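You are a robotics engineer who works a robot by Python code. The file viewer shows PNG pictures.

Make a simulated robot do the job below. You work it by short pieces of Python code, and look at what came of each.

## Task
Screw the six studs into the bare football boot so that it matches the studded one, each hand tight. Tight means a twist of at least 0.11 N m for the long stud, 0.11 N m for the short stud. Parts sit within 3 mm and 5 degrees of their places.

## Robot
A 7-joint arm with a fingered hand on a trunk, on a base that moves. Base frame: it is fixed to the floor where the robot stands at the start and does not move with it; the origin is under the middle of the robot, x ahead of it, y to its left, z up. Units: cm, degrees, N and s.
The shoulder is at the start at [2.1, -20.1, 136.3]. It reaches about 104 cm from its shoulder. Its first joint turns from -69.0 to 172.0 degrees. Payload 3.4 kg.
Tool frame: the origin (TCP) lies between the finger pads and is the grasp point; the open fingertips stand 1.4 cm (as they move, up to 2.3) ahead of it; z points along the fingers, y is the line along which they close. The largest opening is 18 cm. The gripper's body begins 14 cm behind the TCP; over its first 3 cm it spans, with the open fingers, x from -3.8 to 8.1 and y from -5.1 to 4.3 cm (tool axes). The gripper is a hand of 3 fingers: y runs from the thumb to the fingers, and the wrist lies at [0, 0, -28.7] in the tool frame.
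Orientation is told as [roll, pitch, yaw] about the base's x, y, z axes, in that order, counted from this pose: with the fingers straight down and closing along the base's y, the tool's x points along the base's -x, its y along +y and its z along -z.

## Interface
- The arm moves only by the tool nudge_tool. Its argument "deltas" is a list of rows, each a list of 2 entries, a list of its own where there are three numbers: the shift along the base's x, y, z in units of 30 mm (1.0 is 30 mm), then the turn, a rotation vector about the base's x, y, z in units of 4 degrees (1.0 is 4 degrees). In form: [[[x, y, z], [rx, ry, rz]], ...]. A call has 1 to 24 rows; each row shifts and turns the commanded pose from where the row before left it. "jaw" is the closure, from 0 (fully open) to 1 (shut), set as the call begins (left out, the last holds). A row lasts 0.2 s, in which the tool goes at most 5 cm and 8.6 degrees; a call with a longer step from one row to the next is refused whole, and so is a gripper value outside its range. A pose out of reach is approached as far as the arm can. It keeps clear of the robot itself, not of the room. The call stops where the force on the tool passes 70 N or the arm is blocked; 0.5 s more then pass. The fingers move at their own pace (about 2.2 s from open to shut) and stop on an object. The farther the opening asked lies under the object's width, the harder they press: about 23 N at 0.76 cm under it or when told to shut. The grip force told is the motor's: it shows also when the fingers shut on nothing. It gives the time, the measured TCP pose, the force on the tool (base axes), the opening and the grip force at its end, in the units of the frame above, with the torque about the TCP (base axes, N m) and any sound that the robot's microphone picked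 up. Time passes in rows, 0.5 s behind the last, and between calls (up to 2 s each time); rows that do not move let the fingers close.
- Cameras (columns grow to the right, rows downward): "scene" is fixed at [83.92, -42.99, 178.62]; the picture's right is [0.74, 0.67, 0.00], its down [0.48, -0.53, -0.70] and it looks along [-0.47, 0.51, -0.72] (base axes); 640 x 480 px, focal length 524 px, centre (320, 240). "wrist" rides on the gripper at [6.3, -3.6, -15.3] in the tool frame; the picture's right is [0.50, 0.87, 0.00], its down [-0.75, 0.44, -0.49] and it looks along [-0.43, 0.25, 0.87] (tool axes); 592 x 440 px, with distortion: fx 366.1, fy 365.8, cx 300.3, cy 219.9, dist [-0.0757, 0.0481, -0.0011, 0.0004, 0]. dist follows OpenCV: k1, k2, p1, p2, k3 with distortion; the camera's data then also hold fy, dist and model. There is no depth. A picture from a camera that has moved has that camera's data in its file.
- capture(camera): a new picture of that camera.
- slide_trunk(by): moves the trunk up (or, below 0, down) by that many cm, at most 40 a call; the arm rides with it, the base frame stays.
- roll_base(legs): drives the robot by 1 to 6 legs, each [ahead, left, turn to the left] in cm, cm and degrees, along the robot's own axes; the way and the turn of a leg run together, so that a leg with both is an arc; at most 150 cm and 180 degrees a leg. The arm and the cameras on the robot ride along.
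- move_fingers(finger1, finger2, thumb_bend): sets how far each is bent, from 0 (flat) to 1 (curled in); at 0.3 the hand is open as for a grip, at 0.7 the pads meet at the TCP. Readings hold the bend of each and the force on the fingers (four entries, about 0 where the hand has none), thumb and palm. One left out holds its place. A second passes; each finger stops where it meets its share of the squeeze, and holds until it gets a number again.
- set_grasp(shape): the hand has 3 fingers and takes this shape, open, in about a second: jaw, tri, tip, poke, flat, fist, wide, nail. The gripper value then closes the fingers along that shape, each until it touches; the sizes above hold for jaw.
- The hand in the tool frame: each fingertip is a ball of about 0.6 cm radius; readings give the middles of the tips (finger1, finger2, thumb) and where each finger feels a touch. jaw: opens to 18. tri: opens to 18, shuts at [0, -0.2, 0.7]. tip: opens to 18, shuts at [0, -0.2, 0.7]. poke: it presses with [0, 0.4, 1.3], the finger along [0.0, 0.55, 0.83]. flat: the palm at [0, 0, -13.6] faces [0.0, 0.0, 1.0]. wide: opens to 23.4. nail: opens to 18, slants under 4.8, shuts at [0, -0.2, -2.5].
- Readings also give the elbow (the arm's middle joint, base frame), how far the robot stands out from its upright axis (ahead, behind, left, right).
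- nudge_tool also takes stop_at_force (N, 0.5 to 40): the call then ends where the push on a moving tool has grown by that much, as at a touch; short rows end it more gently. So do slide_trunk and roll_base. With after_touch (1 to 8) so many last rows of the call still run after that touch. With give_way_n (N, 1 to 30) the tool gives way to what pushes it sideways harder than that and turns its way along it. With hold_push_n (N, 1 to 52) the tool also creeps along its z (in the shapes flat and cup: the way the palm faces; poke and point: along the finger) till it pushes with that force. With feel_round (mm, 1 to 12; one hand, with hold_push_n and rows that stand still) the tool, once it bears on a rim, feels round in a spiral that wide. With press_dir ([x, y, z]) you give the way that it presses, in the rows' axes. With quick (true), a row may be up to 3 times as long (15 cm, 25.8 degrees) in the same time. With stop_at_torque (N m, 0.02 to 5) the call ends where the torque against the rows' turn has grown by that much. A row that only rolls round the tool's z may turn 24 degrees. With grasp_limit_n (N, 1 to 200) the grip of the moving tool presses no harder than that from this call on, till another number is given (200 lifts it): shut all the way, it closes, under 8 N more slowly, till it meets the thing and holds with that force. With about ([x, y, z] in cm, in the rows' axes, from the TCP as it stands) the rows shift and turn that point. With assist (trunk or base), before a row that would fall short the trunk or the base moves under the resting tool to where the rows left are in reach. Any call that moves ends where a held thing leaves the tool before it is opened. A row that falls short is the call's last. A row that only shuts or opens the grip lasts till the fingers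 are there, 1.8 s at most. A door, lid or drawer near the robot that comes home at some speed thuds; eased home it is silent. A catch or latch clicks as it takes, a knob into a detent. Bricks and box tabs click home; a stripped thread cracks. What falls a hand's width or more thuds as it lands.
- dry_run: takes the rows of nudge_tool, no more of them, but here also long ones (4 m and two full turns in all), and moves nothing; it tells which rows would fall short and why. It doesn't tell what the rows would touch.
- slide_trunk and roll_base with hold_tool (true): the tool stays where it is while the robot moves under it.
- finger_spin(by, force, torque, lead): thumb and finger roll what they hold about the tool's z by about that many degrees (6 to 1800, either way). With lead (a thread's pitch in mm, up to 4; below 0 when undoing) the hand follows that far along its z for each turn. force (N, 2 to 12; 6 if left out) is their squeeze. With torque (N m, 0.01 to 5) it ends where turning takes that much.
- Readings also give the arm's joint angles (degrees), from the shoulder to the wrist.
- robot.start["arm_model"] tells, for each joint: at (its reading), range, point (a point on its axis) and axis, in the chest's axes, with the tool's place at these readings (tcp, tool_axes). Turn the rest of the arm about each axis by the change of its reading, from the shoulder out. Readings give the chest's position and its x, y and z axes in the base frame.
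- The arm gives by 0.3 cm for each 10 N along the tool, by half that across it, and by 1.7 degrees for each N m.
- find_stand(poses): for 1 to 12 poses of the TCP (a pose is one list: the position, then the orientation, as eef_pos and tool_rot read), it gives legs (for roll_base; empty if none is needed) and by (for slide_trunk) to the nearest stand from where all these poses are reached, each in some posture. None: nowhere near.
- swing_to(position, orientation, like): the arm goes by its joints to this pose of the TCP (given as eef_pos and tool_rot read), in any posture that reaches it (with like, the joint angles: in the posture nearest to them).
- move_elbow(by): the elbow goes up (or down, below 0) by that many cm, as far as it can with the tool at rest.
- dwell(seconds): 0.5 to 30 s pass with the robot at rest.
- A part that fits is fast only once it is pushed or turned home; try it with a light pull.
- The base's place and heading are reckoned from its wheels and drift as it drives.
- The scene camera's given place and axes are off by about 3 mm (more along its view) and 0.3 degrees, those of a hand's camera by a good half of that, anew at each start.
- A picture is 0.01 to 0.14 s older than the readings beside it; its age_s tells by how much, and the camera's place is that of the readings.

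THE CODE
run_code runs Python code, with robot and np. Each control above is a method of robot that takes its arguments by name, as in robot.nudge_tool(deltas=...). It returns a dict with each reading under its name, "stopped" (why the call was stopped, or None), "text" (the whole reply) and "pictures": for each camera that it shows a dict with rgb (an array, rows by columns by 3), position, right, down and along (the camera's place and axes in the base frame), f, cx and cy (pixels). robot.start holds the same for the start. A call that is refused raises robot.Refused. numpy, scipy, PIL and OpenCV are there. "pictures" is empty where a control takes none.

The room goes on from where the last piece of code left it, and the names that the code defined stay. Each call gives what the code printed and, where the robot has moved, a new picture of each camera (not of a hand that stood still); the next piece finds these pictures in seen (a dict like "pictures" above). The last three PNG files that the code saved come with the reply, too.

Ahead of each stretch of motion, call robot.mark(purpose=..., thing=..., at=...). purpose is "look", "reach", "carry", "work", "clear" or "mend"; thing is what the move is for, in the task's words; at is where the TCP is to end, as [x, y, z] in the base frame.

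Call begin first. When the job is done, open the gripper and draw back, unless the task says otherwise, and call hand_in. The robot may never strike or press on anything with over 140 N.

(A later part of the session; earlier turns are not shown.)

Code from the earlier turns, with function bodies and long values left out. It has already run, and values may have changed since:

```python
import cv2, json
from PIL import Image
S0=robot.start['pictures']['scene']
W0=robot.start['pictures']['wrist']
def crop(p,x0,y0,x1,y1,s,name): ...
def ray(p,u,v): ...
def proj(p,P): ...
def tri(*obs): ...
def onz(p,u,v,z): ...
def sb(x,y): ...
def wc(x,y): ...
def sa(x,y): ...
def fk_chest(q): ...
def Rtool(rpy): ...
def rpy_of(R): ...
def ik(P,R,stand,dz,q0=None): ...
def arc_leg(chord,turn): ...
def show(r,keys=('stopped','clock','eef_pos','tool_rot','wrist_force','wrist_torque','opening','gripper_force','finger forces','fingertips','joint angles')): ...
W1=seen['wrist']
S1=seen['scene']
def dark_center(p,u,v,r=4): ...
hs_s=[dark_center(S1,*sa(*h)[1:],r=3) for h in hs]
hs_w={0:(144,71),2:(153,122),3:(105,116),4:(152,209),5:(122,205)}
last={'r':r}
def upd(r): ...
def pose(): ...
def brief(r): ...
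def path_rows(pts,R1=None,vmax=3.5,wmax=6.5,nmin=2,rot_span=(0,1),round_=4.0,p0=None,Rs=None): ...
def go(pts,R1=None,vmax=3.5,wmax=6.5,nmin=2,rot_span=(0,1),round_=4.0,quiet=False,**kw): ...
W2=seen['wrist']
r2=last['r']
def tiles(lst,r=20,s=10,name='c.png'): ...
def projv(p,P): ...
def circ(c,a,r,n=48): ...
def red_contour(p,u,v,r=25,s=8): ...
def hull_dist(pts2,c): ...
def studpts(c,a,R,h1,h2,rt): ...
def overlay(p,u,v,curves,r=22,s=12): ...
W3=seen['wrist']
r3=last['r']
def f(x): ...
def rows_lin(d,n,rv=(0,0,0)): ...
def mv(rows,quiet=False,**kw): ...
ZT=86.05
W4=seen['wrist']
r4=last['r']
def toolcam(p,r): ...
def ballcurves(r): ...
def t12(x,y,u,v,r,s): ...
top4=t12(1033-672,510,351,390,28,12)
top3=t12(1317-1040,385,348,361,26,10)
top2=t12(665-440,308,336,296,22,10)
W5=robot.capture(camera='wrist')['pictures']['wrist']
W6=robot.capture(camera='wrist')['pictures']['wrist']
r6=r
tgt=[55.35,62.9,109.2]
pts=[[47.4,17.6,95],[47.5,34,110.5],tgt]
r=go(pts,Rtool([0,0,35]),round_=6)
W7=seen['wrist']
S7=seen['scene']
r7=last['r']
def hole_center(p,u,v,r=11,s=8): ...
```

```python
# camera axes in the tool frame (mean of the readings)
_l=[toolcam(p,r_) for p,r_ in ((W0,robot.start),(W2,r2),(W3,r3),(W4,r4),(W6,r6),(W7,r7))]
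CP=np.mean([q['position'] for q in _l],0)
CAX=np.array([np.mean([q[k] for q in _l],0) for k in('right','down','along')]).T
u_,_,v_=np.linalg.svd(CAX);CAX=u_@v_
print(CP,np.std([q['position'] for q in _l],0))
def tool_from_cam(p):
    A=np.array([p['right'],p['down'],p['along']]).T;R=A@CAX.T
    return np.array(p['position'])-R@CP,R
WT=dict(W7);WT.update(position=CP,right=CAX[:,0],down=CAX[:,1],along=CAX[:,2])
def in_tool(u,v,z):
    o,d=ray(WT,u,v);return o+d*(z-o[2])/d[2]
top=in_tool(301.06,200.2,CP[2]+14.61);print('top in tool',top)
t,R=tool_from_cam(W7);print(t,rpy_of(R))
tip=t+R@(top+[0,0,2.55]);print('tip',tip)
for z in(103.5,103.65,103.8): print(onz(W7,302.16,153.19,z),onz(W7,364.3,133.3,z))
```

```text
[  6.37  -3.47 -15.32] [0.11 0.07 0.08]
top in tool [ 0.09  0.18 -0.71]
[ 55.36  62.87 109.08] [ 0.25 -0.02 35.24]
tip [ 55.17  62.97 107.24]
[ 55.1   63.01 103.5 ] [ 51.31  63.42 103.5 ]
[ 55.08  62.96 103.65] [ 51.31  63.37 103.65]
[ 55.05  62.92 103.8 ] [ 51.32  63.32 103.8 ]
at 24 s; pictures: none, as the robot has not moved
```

```python
robot.mark(purpose='carry',thing='long stud',at=[55.3,62.9,105.2])
r=mv(rows_lin([-0.09,-0.01,-3.0],6)+rows_lin([0,0,-1.3],13),stop_at_force=2.5)
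W8=robot.capture(camera='wrist')['pictures']['wrist'];r8=r
print(tool_from_cam(W8)[0],rpy_of(tool_from_cam(W8)[1]))
crop(W8,250,130,390,240,8,'a.png')
```

```text
stopped: None
clock: 27.9 | eef_pos: [55.3, 62.96, 104.8] | tool_rot: [0.4, 0.0, 35.2] | wrist_force: [1.2, 0.4, 0.8] | wrist_torque: [-0.03, -0.06, 0.0] | opening: 1.6 | gripper_force: 4.9 | finger forces: [3.6, 5.9, 0.1, 0.1, 5.1, 0.1] | fingertips: [[1.25, 0.71, 0.56], [-1.37, 0.84, 0.76], [-0.01, -1.23, 0.68]] | joint angles: [62.2, 53.1, -42.6, 60.7, -115.8, 101.7, 114.4]
   > touch: [[0.78, 0.51, 0.56], [-0.87, 0.62, 0.68], [0.01, -0.8, 0.69]]
   > joints allow a turn about the tool's z of: [60.0, -290.0]
[ 55.21  62.9  104.88] [ 0.28  0.01 35.22]
at 28 s; pictures: scene, wrist, a.png
```

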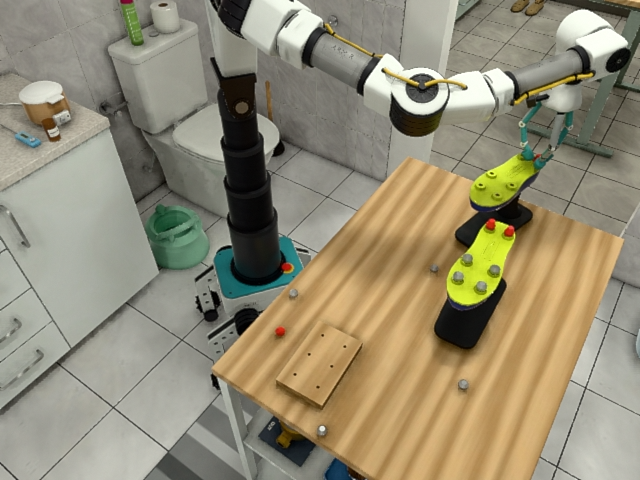

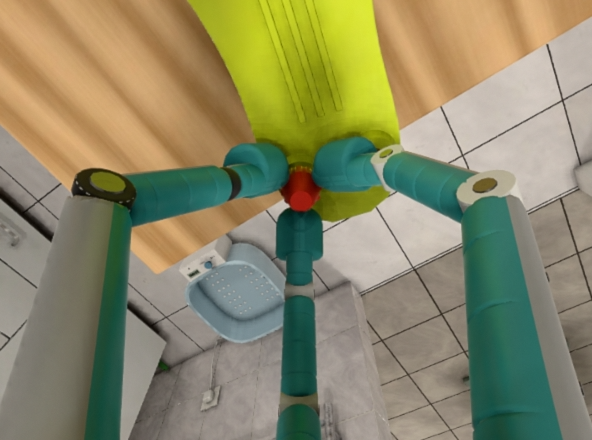

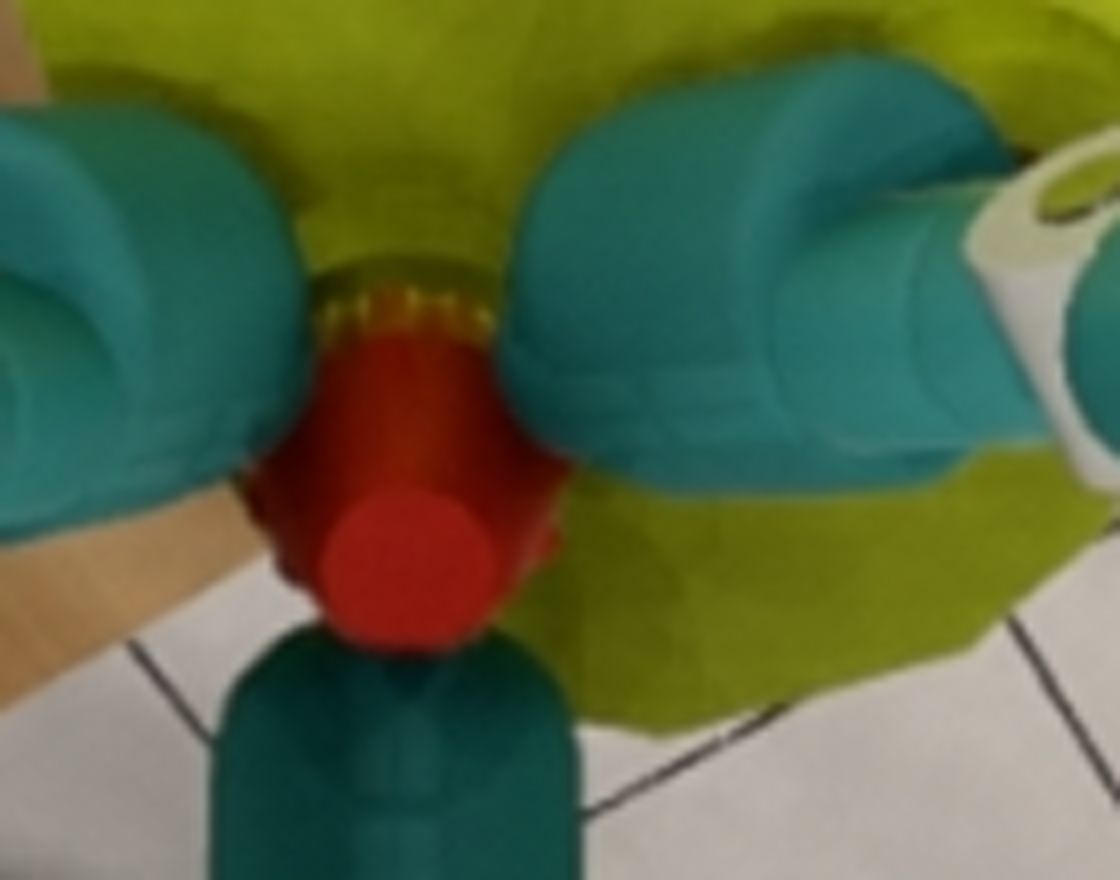

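```python
print(tri((W7,302.3,136.1),(W8,300.5,161.8)))
r=mv(rows_lin([0.03,0,-0.3],5),stop_at_force=2.0)
W9=robot.capture(camera='wrist')['pictures']['wrist'];r9=r
print(tool_from_cam(W9)[0],rpy_of(tool_from_cam(W9)[1]))
crop(W9,250,130,390,240,8,'a.png')
```

```text
(array([ 54.69,  62.19, 103.09]), [0.013, 0.013])
stopped: stopped in row 4: the force on the tool changed by as much as was asked; the commanded pose now lies on the row's line, as far along as the tool got
clock: 29.2 | eef_pos: [55.31, 62.95, 104.79] | tool_rot: [0.3, 0.0, 35.2] | wrist_force: [1.2, 0.0, 0.9] | wrist_torque: [-0.02, -0.03, 0.0] | opening: 1.63 | gripper_force: 7.4 | finger forces: [5.4, 7.2, 0.0, 0.0, 6.9, 0.1] | fingertips: [[1.25, 0.71, 0.56], [-1.37, 0.84, 0.76], [-0.01, -1.23, 0.68]] | joint angles: [62.2, 53.0, -42.6, 60.6, -115.9, 101.7, 114.4]
   > touch: [[0.86, 0.56, 0.55], [-1.02, 0.6, 0.69], [0.09, -0.8, 0.78]]
   > joints allow a turn about the tool's z of: [60.0, -290.0]
   > stopped in row 4: the force on the tool changed by as much as was asked; the commanded pose now lies on the row's line, as far along as the tool got
[ 55.23  62.89 104.85] [ 0.26  0.03 35.21]
at 29 s; pictures: scene, wrist, a.png
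```

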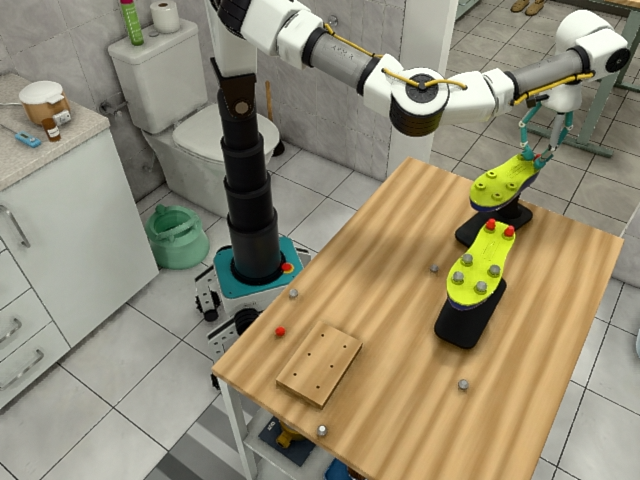

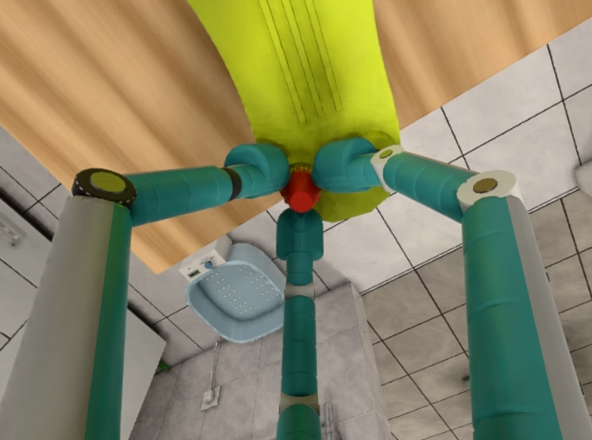

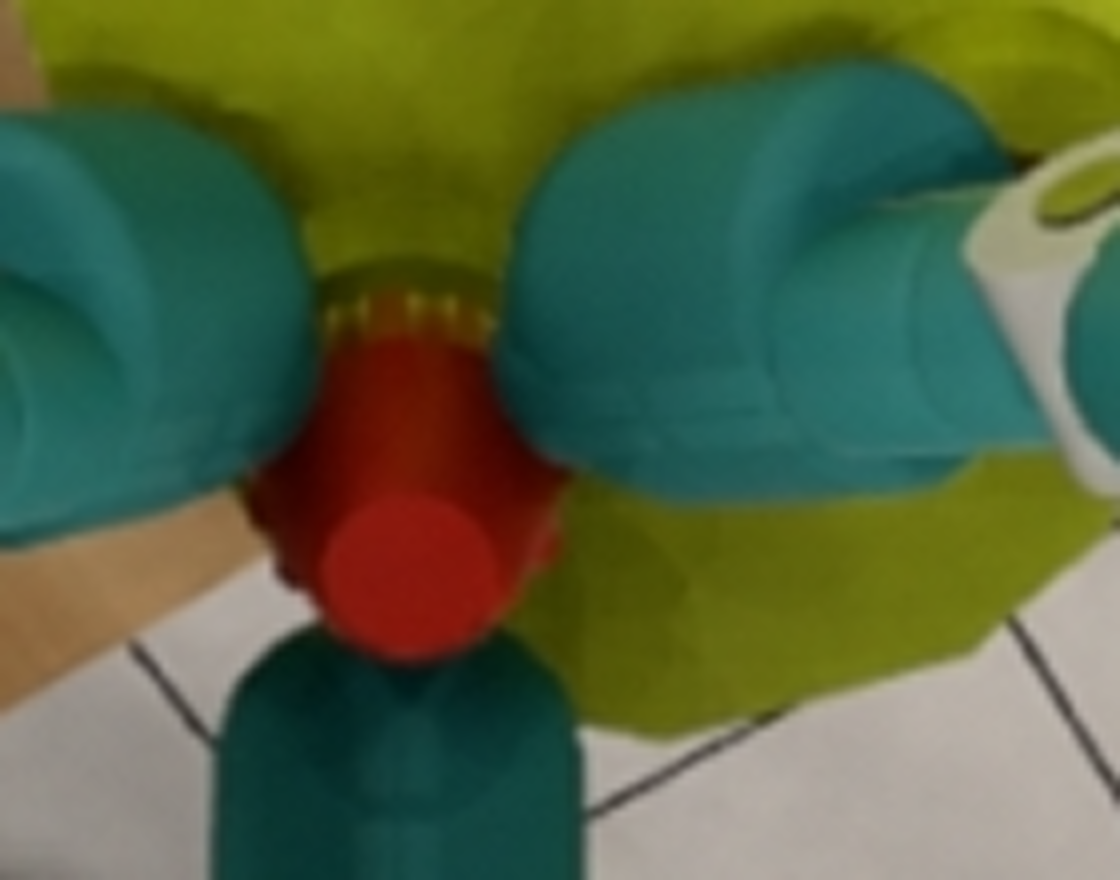

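```python
robot.mark(purpose='work',thing='long stud',at=[55.3,62.95,104.5])
r=upd(robot.finger_spin(by=720,lead=1.0,torque=0.15));brief(r)
W10=robot.capture(camera='wrist')['pictures']['wrist'];r10=r
print(tool_from_cam(W10)[0],rpy_of(tool_from_cam(W10)[1]))
crop(W10,250,130,390,240,8,'a.png')
```

```text
stopped: None
clock: 77.1 | eef_pos: [55.31, 63.16, 104.67] | tool_rot: [-0.1, -0.6, 35.2] | wrist_force: [-0.1, 0.3, -0.4] | wrist_torque: [0.03, -0.02, 0.0] | opening: 2.28 | gripper_force: 0.1 | finger forces: [0.0, 0.0, 0.0, 0.1, 0.0, 0.0] | fingertips: [[1.51, 0.89, 0.79], [-1.55, 0.84, 0.72], [0.05, -1.72, 0.69]] | joint angles: [66.1, 54.8, -51.6, 60.6, -110.7, 98.1, 115.9]
   > mean force: [0.03, -0.44, 0.04]
   > fingers rolled: 720.0
   > strokes: 5
[ 55.12  63.13 104.67] [-0.   -0.55 35.28]
at 77 s; pictures: scene, wrist, a.png
```

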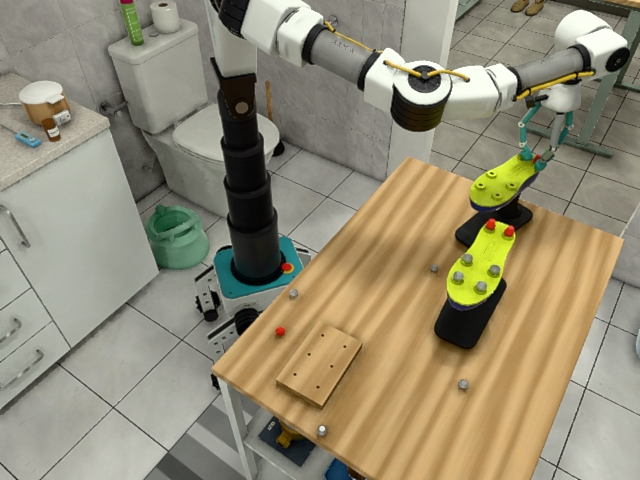

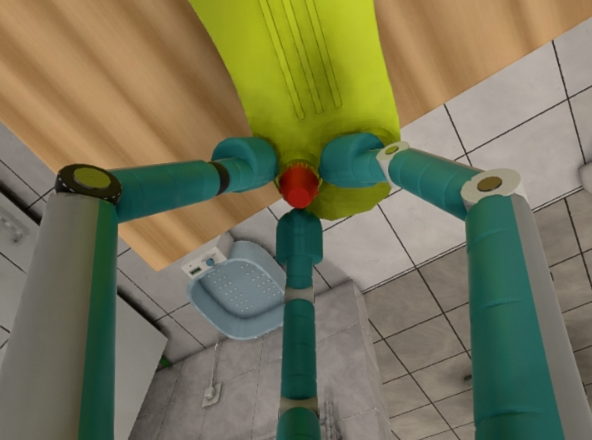

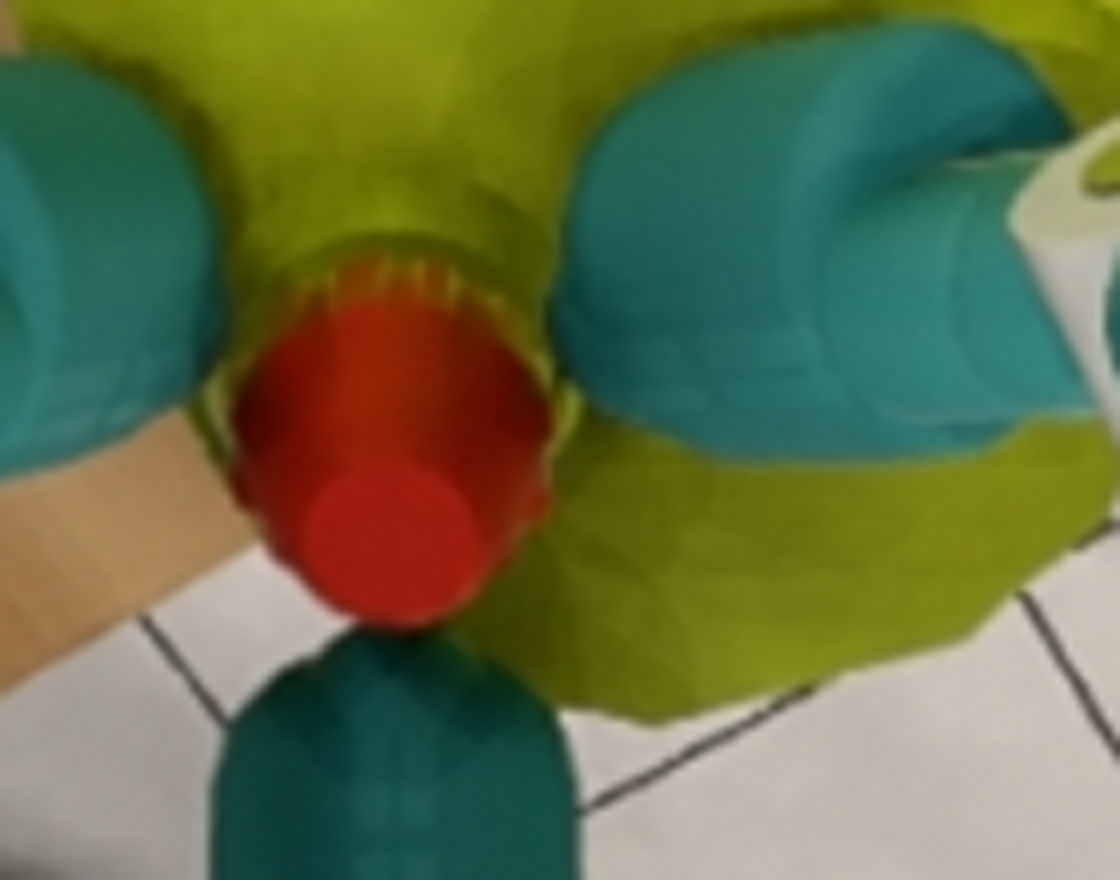

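```python
def c8(x,y,x0=250,y0=130,s=8): return (x0+(x+.5)/s-.5,y0+(y+.5)/s-.5)
for zb in (103.2,103.4,103.6):
    Hc=onz(W7,302.16,153.19,zb);E=onz(W7,*c8(340,292,260,100),zb);RB=np.linalg.norm(Hc-E)
    out=[zb,Hc,round(RB,3)]
    for W,e,tp in ((W8,(402,258),(410,571)),(W9,(402,258),(411,578)),(W10,(392,232),(391,546))):
        E=onz(W,*c8(*e),zb);D=np.linalg.norm((E-W['position'])[:2])+RB
        o,d=ray(W,*c8(*tp));T=o+d*D/np.linalg.norm(d[:2]);out.append((T-[0,0,zb]))
    print(*out)
print(r10['text'])
```

```text
103.2 [ 55.14  63.11 103.2 ] 1.06 [55.1  63.12  2.16] [55.11 63.1   2.25] [55.01 63.1   2.11]
103.4 [ 55.11  63.04 103.4 ] 1.05 [55.07 63.04  2.13] [55.08 63.03  2.21] [54.97 63.03  2.08]
103.6 [ 55.08  62.98 103.6 ] 1.04 [55.03 62.97  2.1 ] [55.04 62.95  2.18] [54.93 62.95  2.05]
clock: 77.1
eef_pos: [55.31, 63.16, 104.67]
tool_rot: [-0.1, -0.6, 35.2]
wrist_force: [-0.1, 0.3, -0.4]
mean force: [0.03, -0.44, 0.04]
wrist_torque: [0.03, -0.02, 0.0]
opening: 2.28
gripper_force: 0.1
shape: tip
bend: [0.65, 0.65, 0.65]
finger forces: [0.0, 0.0, 0.0, 0.1, 0.0, 0.0]
fingertips: [[1.51, 0.89, 0.79], [-1.55, 0.84, 0.72], [0.05, -1.72, 0.69]]
joint angles: [66.1, 54.8, -51.6, 60.6, -110.7, 98.1, 115.9]
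elbow: [42.15, 29.55, 128.38]
trunk travel left (down, up): [-47.0, 7.2]
robot x, y, heading: [-13.36, 31.34, 61.6]
stands out: [67.8, 28.0, 27.1, 58.1]
chest position: [-14.89, 32.32, 136.68]
chest axes: [[0.4766, 0.8791, -0.0056], [-0.8791, 0.4765, -0.0118], [-0.0077, 0.0106, 0.9999]]
fingers rolled: 720.0
strokes: 5
at 77 s; pictures: none, as the robot has not moved
```

```python
r=upd(robot.finger_spin(by=1440,lead=0.4,torque=0.15));brief(r)
W11=robot.capture(camera='wrist')['pictures']['wrist'];r11=r
print(tool_from_cam(W11)[0],rpy_of(tool_from_cam(W11)[1]))
crop(W11,250,130,390,240,8,'a.png')
```

```text
stopped: the twist at the wrist rose to the torque asked for
clock: 164.4 | eef_pos: [55.13, 63.73, 105.41] | tool_rot: [0.3, -0.6, 31.3] | wrist_force: [-0.1, -0.2, -0.3] | wrist_torque: [-0.01, -0.04, 0.01] | opening: 4.42 | gripper_force: 0.0 | finger forces: [0.0, 0.1, 0.0, 0.0, 0.1, 0.0] | fingertips: [[2.35, 1.41, 0.69], [-2.41, 1.38, 0.65], [0.01, -2.76, 0.75]] | joint angles: [67.7, 54.6, -53.0, 60.3, -109.8, 98.2, 120.2]
   > mean force: [0.34, 0.53, 0.07]
   > fingers rolled: 909.0
   > strokes: 8
   > stopped: the twist at the wrist rose to the torque asked for
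[ 55.08  63.64 105.57] [ 0.36 -0.57 31.39]
at 164 s; pictures: scene, wrist, a.png
```

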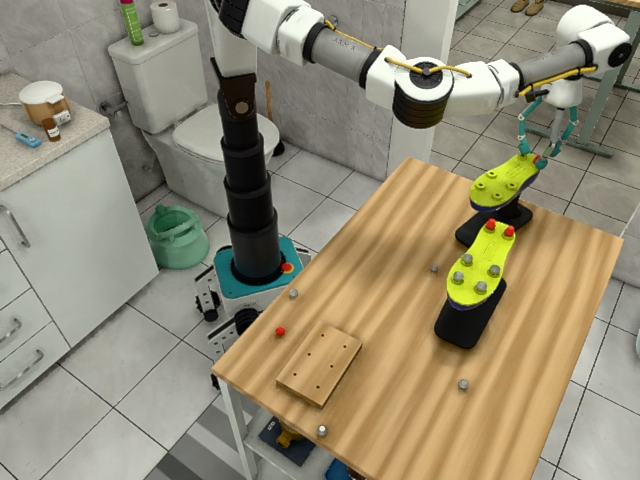

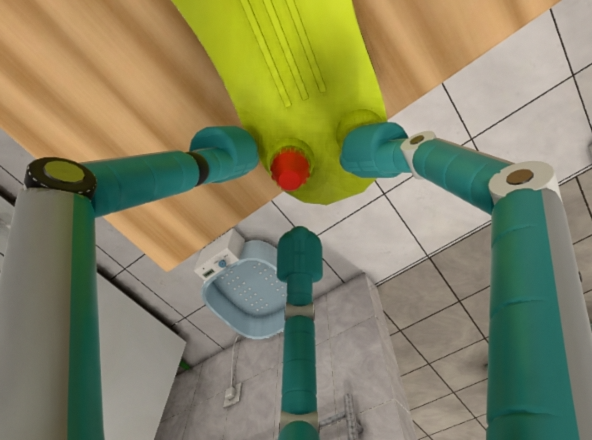

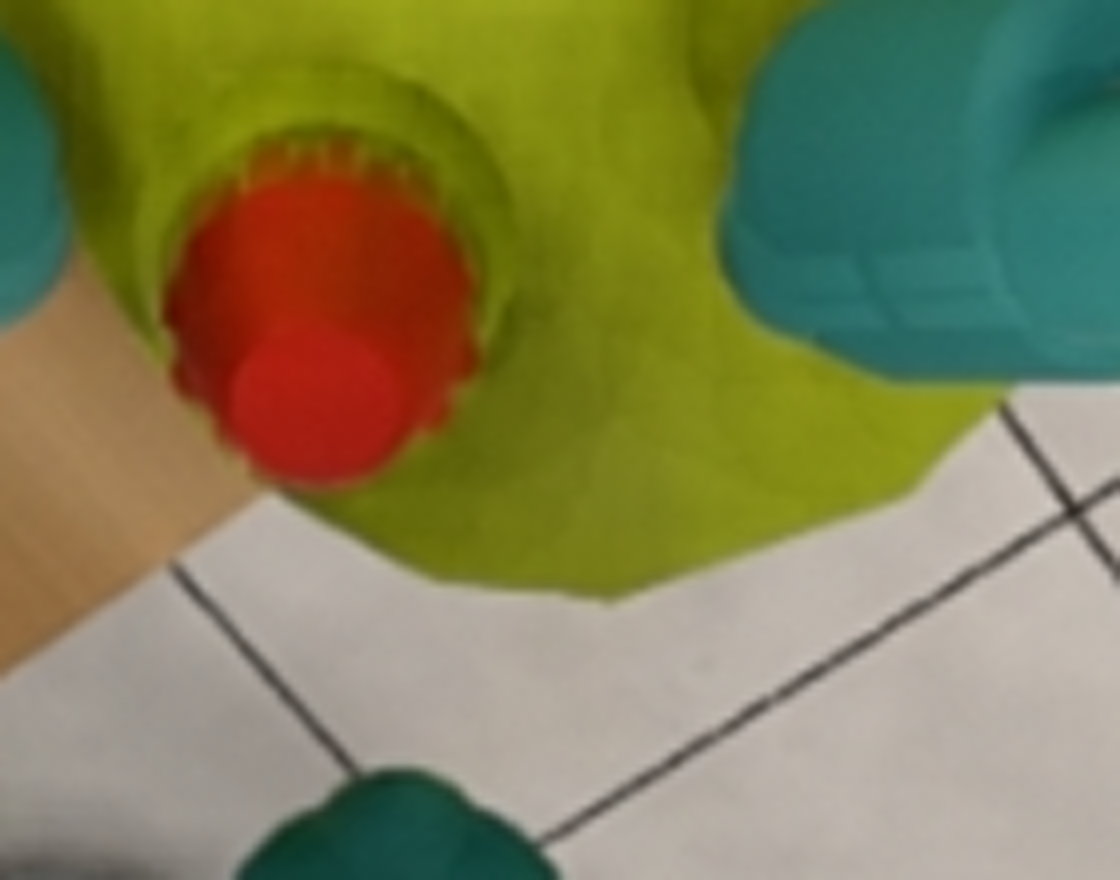

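```python
def stud_height(W,edge,top,zb=103.4,RB=1.05):
    E=onz(W,*edge,zb);D=np.linalg.norm((E-W['position'])[:2])+RB
    o,d=ray(W,*top);T=o+d*D/np.linalg.norm(d[:2]);return T-[0,0,zb]
for zb in (103.2,103.4,103.6): print(zb,stud_height(W11,c8(322,126),c8(317,406),zb))
print(r11['text'])
S11=seen['scene']
crop(S11,500,120,570,190,12,'a.png')
Hc=[55.02,63.05,103.4]
Image.fromarray(overlay(W11,290,168,[circ(Hc,[0,0,1],1.05),studpts(Hc,[0,0,1],.95,.8,1.85,.48)],r=36,s=12)).save('b.png')
print(tri((W7,*c8(340,292,260,100)),(W11,*c8(322,126))))
```

```text
103.2 [55.18 63.09  1.91]
103.4 [55.14 63.03  1.86]
103.6 [55.1  62.97  1.81]
clock: 164.4
eef_pos: [55.13, 63.73, 105.41]
tool_rot: [0.3, -0.6, 31.3]
wrist_force: [-0.1, -0.2, -0.3]
mean force: [0.34, 0.53, 0.07]
wrist_torque: [-0.01, -0.04, 0.01]
opening: 4.42
gripper_force: 0.0
shape: tip
bend: [0.6, 0.6, 0.6]
finger forces: [0.0, 0.1, 0.0, 0.0, 0.1, 0.0]
fingertips: [[2.35, 1.41, 0.69], [-2.41, 1.38, 0.65], [0.01, -2.76, 0.75]]
joint angles: [67.7, 54.6, -53.0, 60.3, -109.8, 98.2, 120.2]
elbow: [42.48, 29.57, 128.89]
trunk travel left (down, up): [-47.0, 7.2]
robot x, y, heading: [-13.36, 31.34, 61.6]
stands out: [68.7, 28.0, 27.1, 57.9]
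chest position: [-14.9, 32.32, 136.68]
chest axes: [[0.4766, 0.8791, -0.0057], [-0.8791, 0.4765, -0.0118], [-0.0077, 0.0106, 0.9999]]
fingers rolled: 909.0
strokes: 8
stopped: the twist at the wrist rose to the torque asked for
(array([ 54.74,  62.25, 102.84]), [0.008, 0.008])
at 164 s; pictures: a.png, b.png
```

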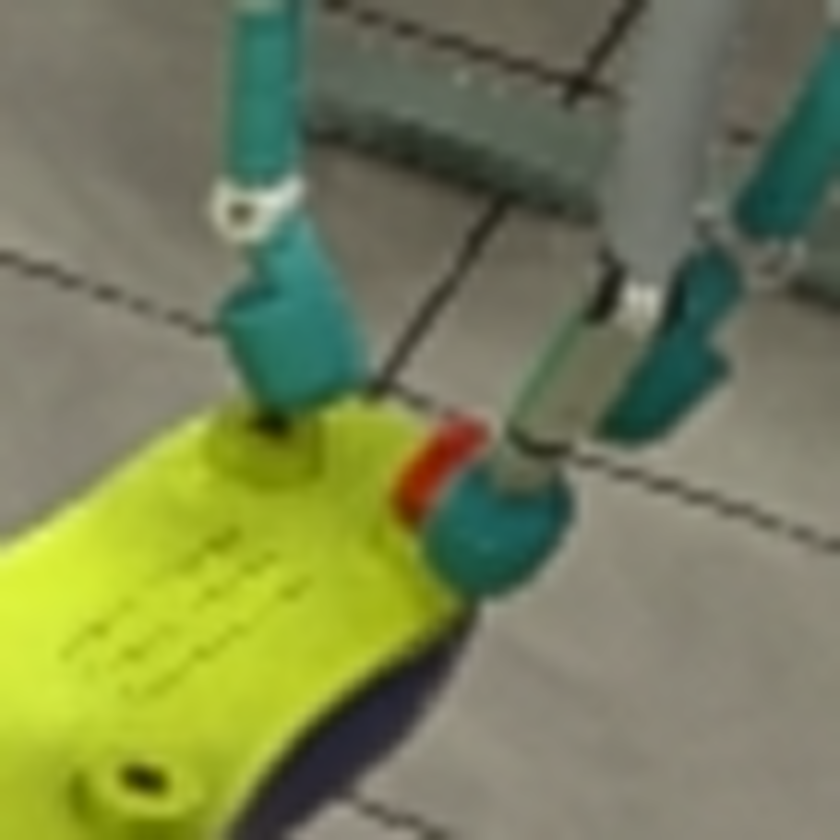

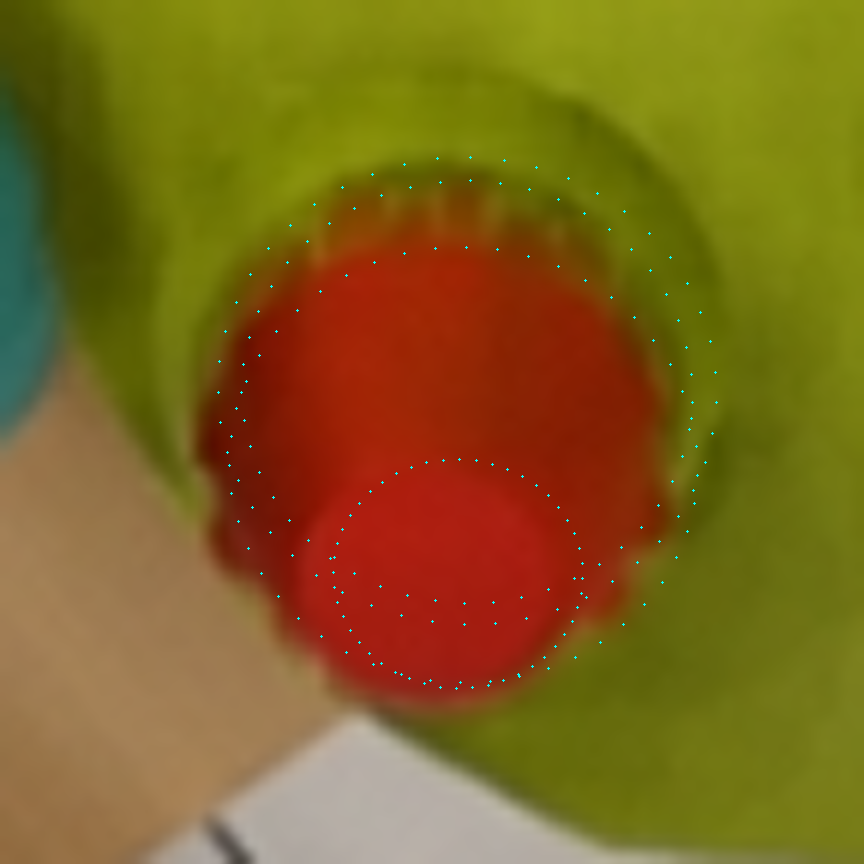

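```python
ZB=103.4
GC=np.array([0.09,0.18,0.72])   # middle of the pinch in the camera-derived tool frame
def snap():
    return robot.capture(camera='wrist')['pictures']['wrist']
def shift_to(Pg,W,Rn=None):
    t,R=tool_from_cam(W)
    Rn=R if Rn is None else Rn
    return np.array(Pg)-Rn@GC-t
d=shift_to([55.13,63.03,ZB+0.55],W11);print(d)
robot.mark(purpose='work',thing='long stud',at=list(map(float,pose()[0]+d)))
r=mv(rows_lin(d,3),jaw=0.84,quiet=True)
Wa=snap();print(tool_from_cam(Wa)[0])
r=mv(rows_lin([0,0,0],1),jaw=1.0,grasp_limit_n=12)
Wb=snap()
tiles([(Wa,299,185),(Wb,299,185)],r=45,s=8,name='a.png')
```

```text
[ 0.21 -0.72 -0.9 ]
[ 55.26  62.91 104.46]
stopped: None
clock: 167.3 | eef_pos: [55.23, 63.04, 104.4] | tool_rot: [0.3, -0.6, 31.3] | wrist_force: [0.0, -0.2, -0.1] | wrist_torque: [0.0, 0.02, 0.01] | opening: 1.55 | gripper_force: 8.1 | finger forces: [7.0, 7.5, 0.0, 0.0, 8.1, 0.0] | fingertips: [[1.17, 0.59, 0.7], [-1.24, 0.85, 0.7], [0.06, -1.29, 0.69]] | joint angles: [66.4, 55.5, -52.9, 61.0, -109.4, 97.2, 120.1]
   > mean force: [0.28, -0.41, 0.04]
   > touch: [[0.78, 0.48, 0.72], [-0.85, 0.46, 0.71], [0.03, -0.91, 0.69]]
   > joints allow a turn about the tool's z of: [50.0, -290.0]
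at 167 s; pictures: scene, wrist, a.png
```

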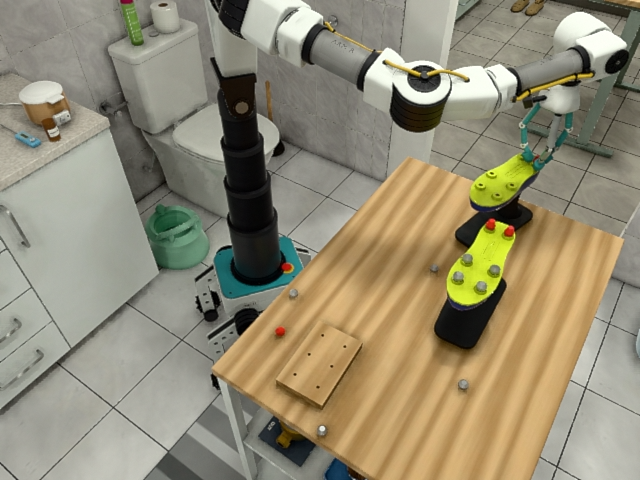

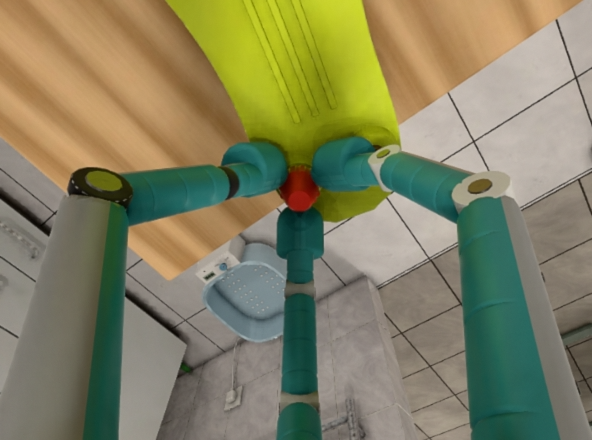

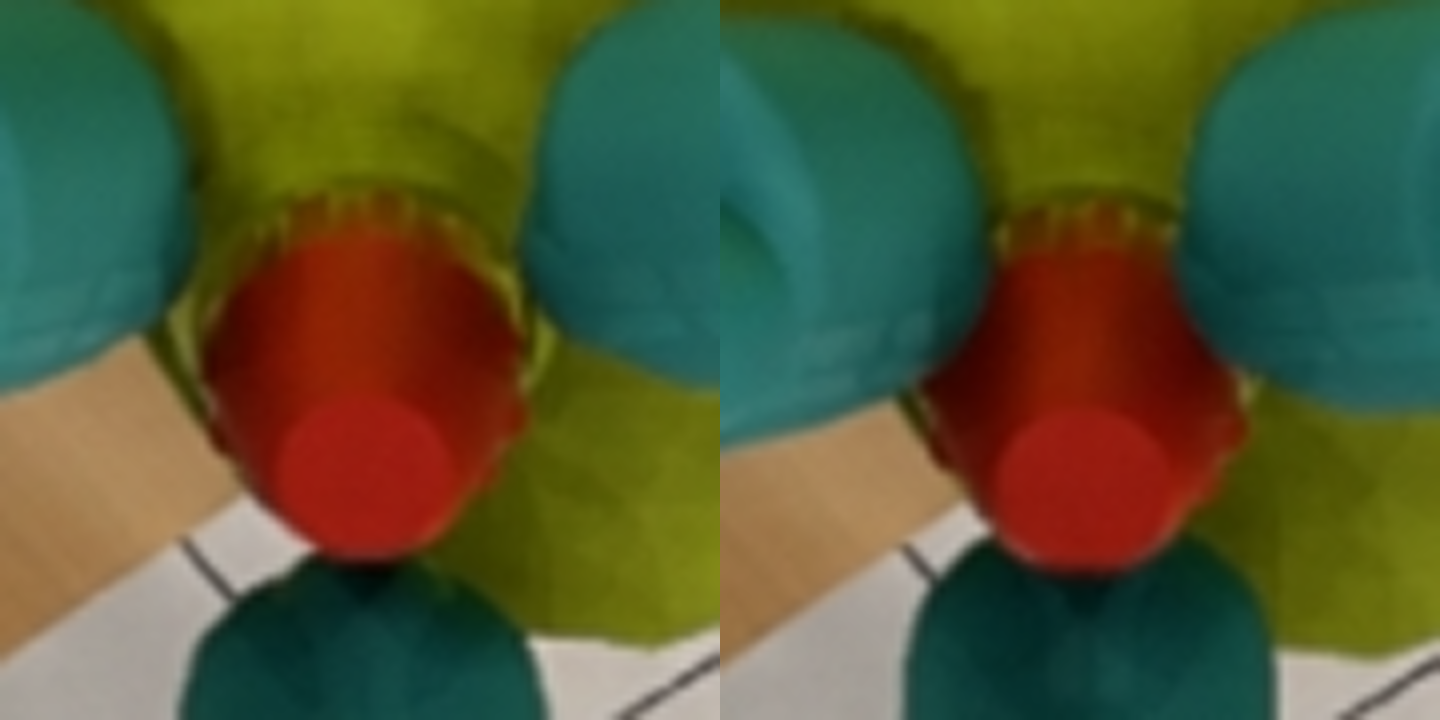

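```python
r=mv(rows_lin([0,0,0],20,rv=[0,0,-25]),stop_at_torque=0.15)
Wc=snap()
tiles([(Wb,299,185),(Wc,299,185)],r=45,s=8,name='a.png')
```

```text
stopped: stopped in row 15: the torque grew by the amount asked; the commanded pose is now the measured one
clock: 172.3 | eef_pos: [55.25, 63.08, 104.4] | tool_rot: [0.4, -0.6, 13.8] | wrist_force: [0.0, 0.8, -0.6] | wrist_torque: [0.02, 0.04, 0.2] | opening: 1.54 | gripper_force: 12.2 | finger forces: [11.2, 11.4, 0.0, 0.1, 10.7, 0.0] | fingertips: [[1.17, 0.59, 0.7], [-1.05, 0.86, 0.71], [0.06, -1.29, 0.69]] | joint angles: [65.9, 55.2, -51.9, 61.0, -110.3, 97.7, 137.5]
   > touch: [[0.84, 0.41, 0.65], [-0.8, 0.65, 0.72], [0.02, -0.84, 0.58]]
   > joints allow a turn about the tool's z of: [30.0, -310.0]
   > stopped in row 15: the torque grew by the amount asked; the commanded pose is now the measured one
at 172 s; pictures: scene, wrist, a.png
```

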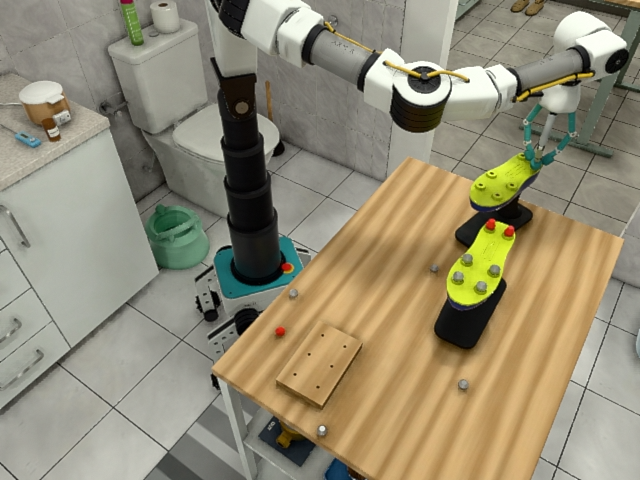

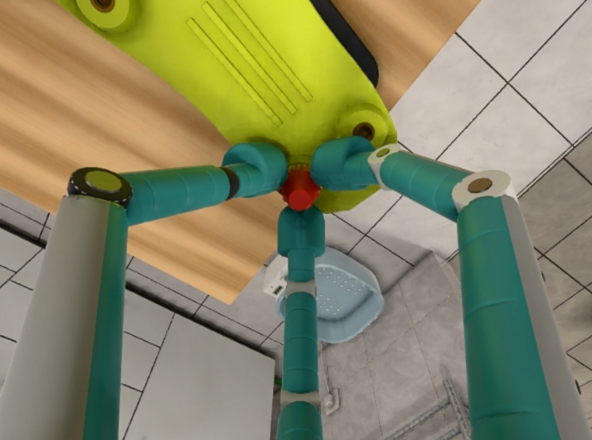

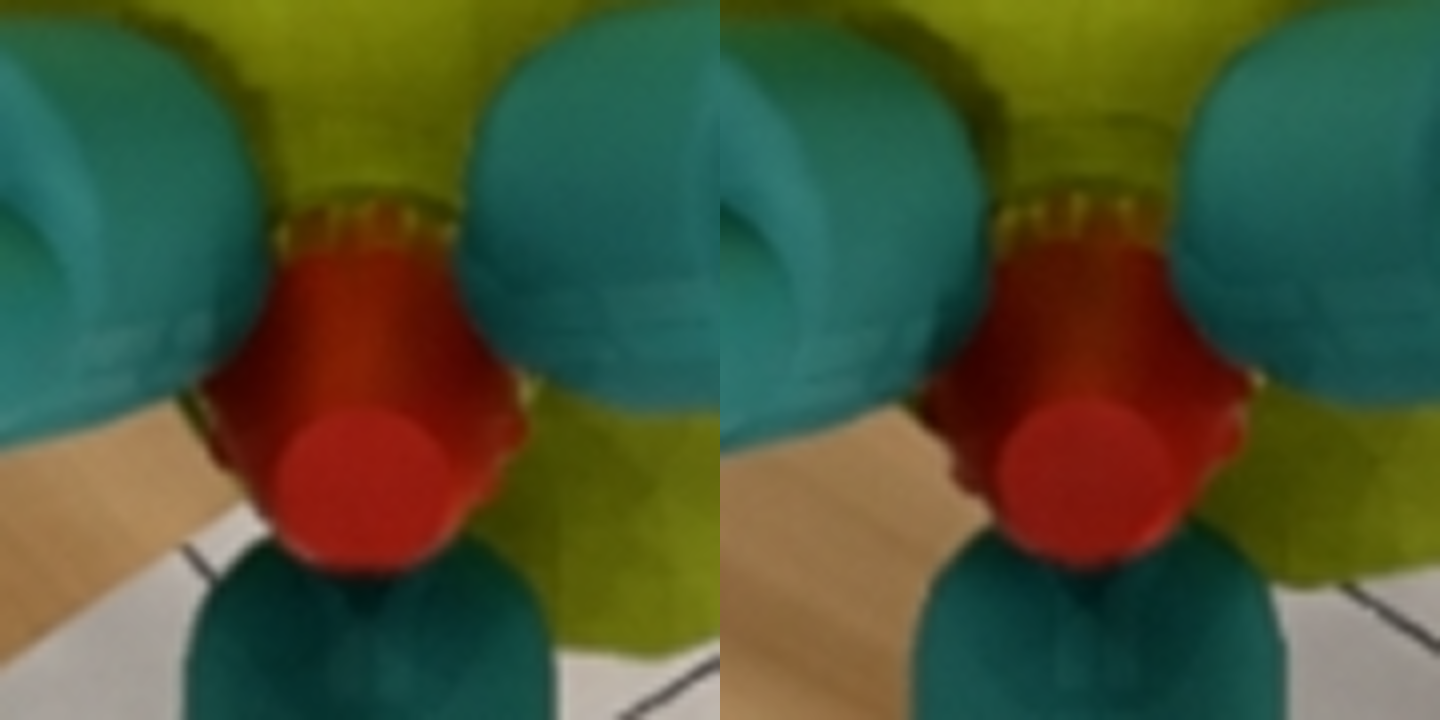

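```python
for nm,(u,v) in {'knuckle open3.5':(72,175),'distal':(210,172),'knuckle shut':(103,181),'distal shut':(233,183)}.items():
    o,d=ray(WT,u,v);print(nm,o+d*(0.7-o[0])/d[0])
im=S0['rgb'].astype(int);m=((im[...,1]>170)&(im[...,2]<130)&(im[...,1]>im[...,0]+3)).astype(np.uint8);m[:140]=0;m[:,:430]=0
cs,_=cv2.findContours(m,cv2.RETR_EXTERNAL,cv2.CHAIN_APPROX_NONE)
OUT=[np.array([onz(S0,*p,103.0)[:2] for p in c[:,0,:]]) for c in cs if len(c)>80]
allo=np.vstack(OUT)
for nm,g in {'gD':(49.9,32.8),'gC':(70.7,12.0)}.items():
    dd=allo-g;rr=np.linalg.norm(dd,axis=1);an=np.degrees(np.arctan2(dd[:,1],dd[:,0]))%360
    print(nm,[(a,round(rr[(an>=a-10)&(an<a+10)].min(),1)) for a in range(10,360,20) if ((an>=a-10)&(an<a+10)).any()])
print(onz(W4,*top4,ZT+2.25),onz(W3,*top3,ZT+2.25),onz(W2,*top2,ZT+2.25))
```

```text
knuckle open3.5 [ 0.7  -6.62 -7.21]
distal [ 0.7  -3.8  -3.58]
knuckle shut [ 0.7  -6.   -6.87]
distal shut [ 0.7  -2.93 -3.54]
gD [(10, np.float64(7.5)), (30, np.float64(7.7)), (70, np.float64(9.5)), (90, np.float64(9.6)), (310, np.float64(10.8)), (330, np.float64(8.7)), (350, np.float64(7.7))]
gC [(110, np.float64(8.9)), (130, np.float64(7.6)), (150, np.float64(7.9))]
[49.86 32.73 88.3 ] [49.82 32.76 88.3 ] [49.91 32.69 88.3 ]
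at 172 s; pictures: none, as the robot has not moved
```

```python
robot.mark(purpose='clear',thing='long stud',at=[55,62,108])
p0,Rs=pose()
r=mv(rows_lin([0,0,0],1),jaw=0.82,quiet=True)
tgt=[49.85,32.75,91.0]
pts=[[55.2,63.0,110.5],[49.6,32.7,109.5],[49.85,32.75,91.0]]
rows=path_rows(pts,Rtool([0,0,30]),rot_span=(0.1,0.55),round_=4.5,vmax=3.5)
print(len(rows),robot.dry_run(deltas=rows)['text'])
X=pose()[0]+np.cumsum([np.array(a[0])*3 for a in rows],0);print(X)
```

```text
18 every row is in reach
fingertips at the last pose, as now bent (base frame): [[47.7, 32.7, 90.3], [51.1, 34.7, 90.2], [51.0, 30.8, 90.2]]
[[ 55.26  63.05 105.12]
 [ 55.24  63.03 107.15]
 [ 54.98  61.79 110.07]
 [ 54.37  58.52 110.35]
 [ 53.76  55.21 110.24]
 [ 53.15  51.9  110.13]
 [ 52.54  48.59 110.02]
 [ 51.92  45.28 109.92]
 [ 51.31  41.97 109.81]
 [ 50.7   38.65 109.7 ]
 [ 50.1   35.37 109.35]
 [ 49.69  33.04 107.14]
 [ 49.68  32.72 103.8 ]
 [ 49.72  32.72 100.43]
 [ 49.77  32.73  97.06]
 [ 49.81  32.74  93.7 ]
 [ 49.84  32.75  91.67]
 [ 49.85  32.75  91.  ]]
at 174 s; pictures: scene, wrist
```

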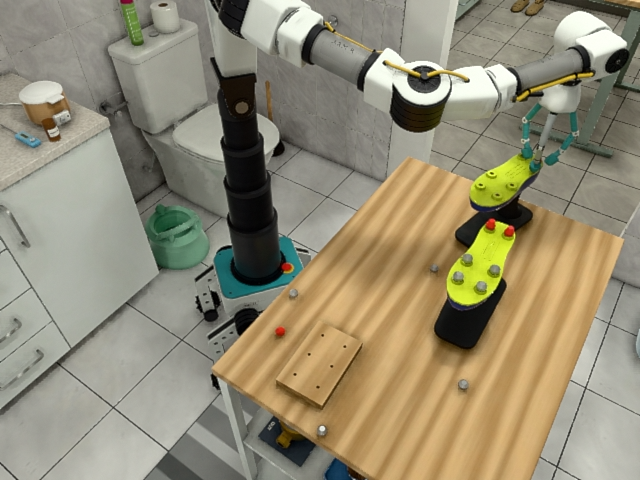

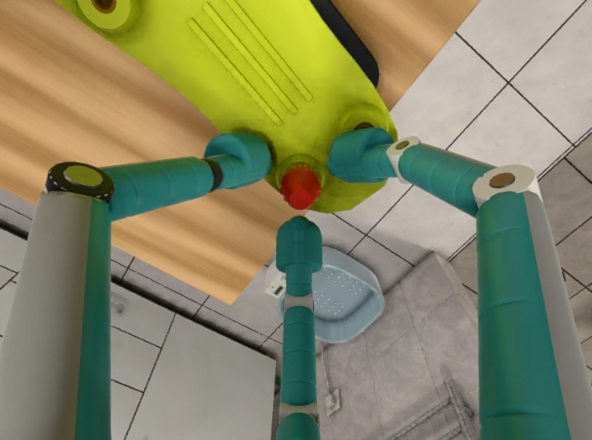

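```python
Wd=seen['wrist']
robot.mark(purpose='reach',thing='short stud',at=tgt)
r=go(pts,Rtool([0,0,30]),rot_span=(0.1,0.55),round_=4.5,vmax=3.0)
W12=snap();print(tool_from_cam(W12)[0],rpy_of(tool_from_cam(W12)[1]))
tiles([(W12,299,165)],r=40,s=12,name='a.png')
```

```text
stopped: None
clock: 178.7 | eef_pos: [49.81, 32.84, 91.07] | tool_rot: [-0.1, 0.0, 30.3] | wrist_force: [-1.1, 0.2, -0.1] | wrist_torque: [0.0, -0.02, 0.02] | opening: 3.11 | gripper_force: 0.0 | finger forces: [0.1, 0.1, 0.1, 0.0, 0.0, 0.0] | fingertips: [[1.95, 1.1, 0.72], [-2.02, 1.09, 0.83], [-0.01, -2.32, 0.82]] | joint angles: [41.1, 97.1, -74.5, 95.1, -86.2, 56.4, 118.8]
   > joints allow a turn about the tool's z of: [50.0, -290.0]
[49.76 32.61 91.13] [ 0.06  0.1  30.31]
at 179 s; pictures: scene, wrist, a.png
```

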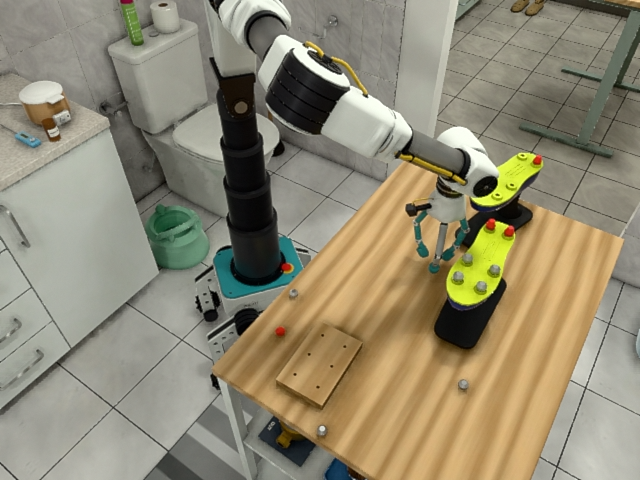

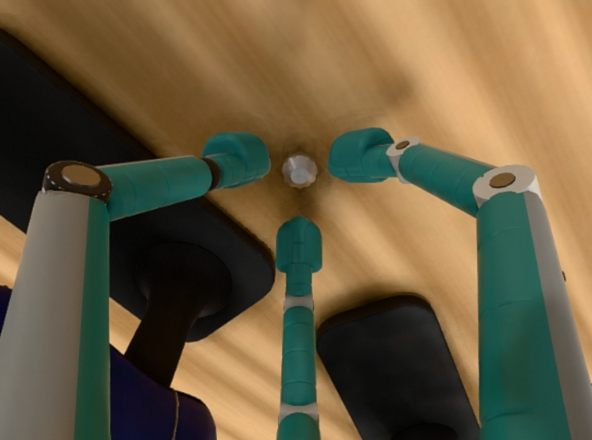

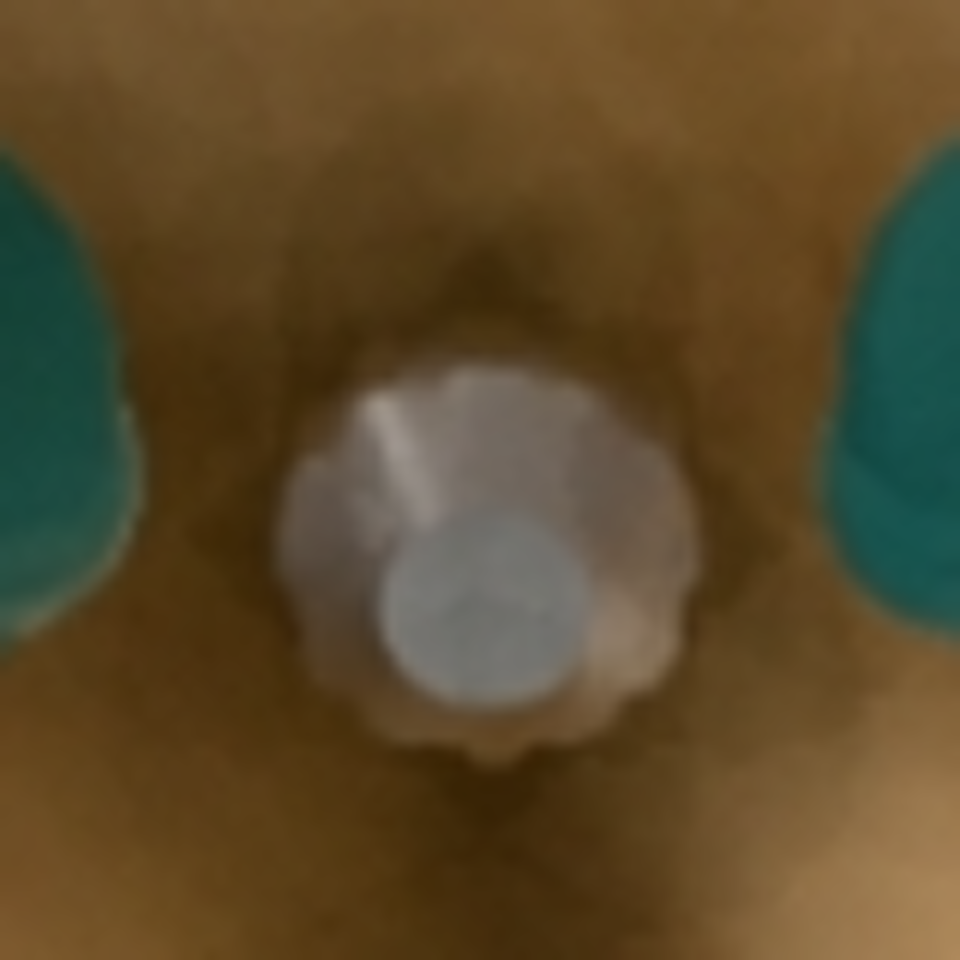

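```python
GC=np.array([0.08,0.16,0.72])
ringp=onz(W12,*t12(487,560,299,165,40,12),ZT+1.52);topp=onz(W12,*t12(484,611,299,165,40,12),ZT+2.17);print(ringp,topp)
Pg=np.r_[(ringp[:2]+topp[:2])/2,ZT+1.28]
d=shift_to(Pg,W12);print(d)
robot.mark(purpose='reach',thing='short stud',at=list(map(float,pose()[0]+d)))
r=go([pose()[0]+d],vmax=1.0,quiet=True,jaw=0.84)
W13=snap();print(tool_from_cam(W13)[0],r['eef_pos'],r['opening'],r['finger forces'],shift_to(Pg,W13))
tiles([(W13,299,185)],r=40,s=12,name='a.png')
```

```text
[49.84 32.96 87.57] [49.84 32.94 88.22]
[ 0.23  0.25 -3.08]
[50.05 33.03 87.98] [50.12, 32.99, 87.93] 2.82 [0.0, 0.1, 0.0, 0.0, 0.1, 0.0] [-0.06 -0.17  0.07]
at 180 s; pictures: scene, wrist, a.png
```

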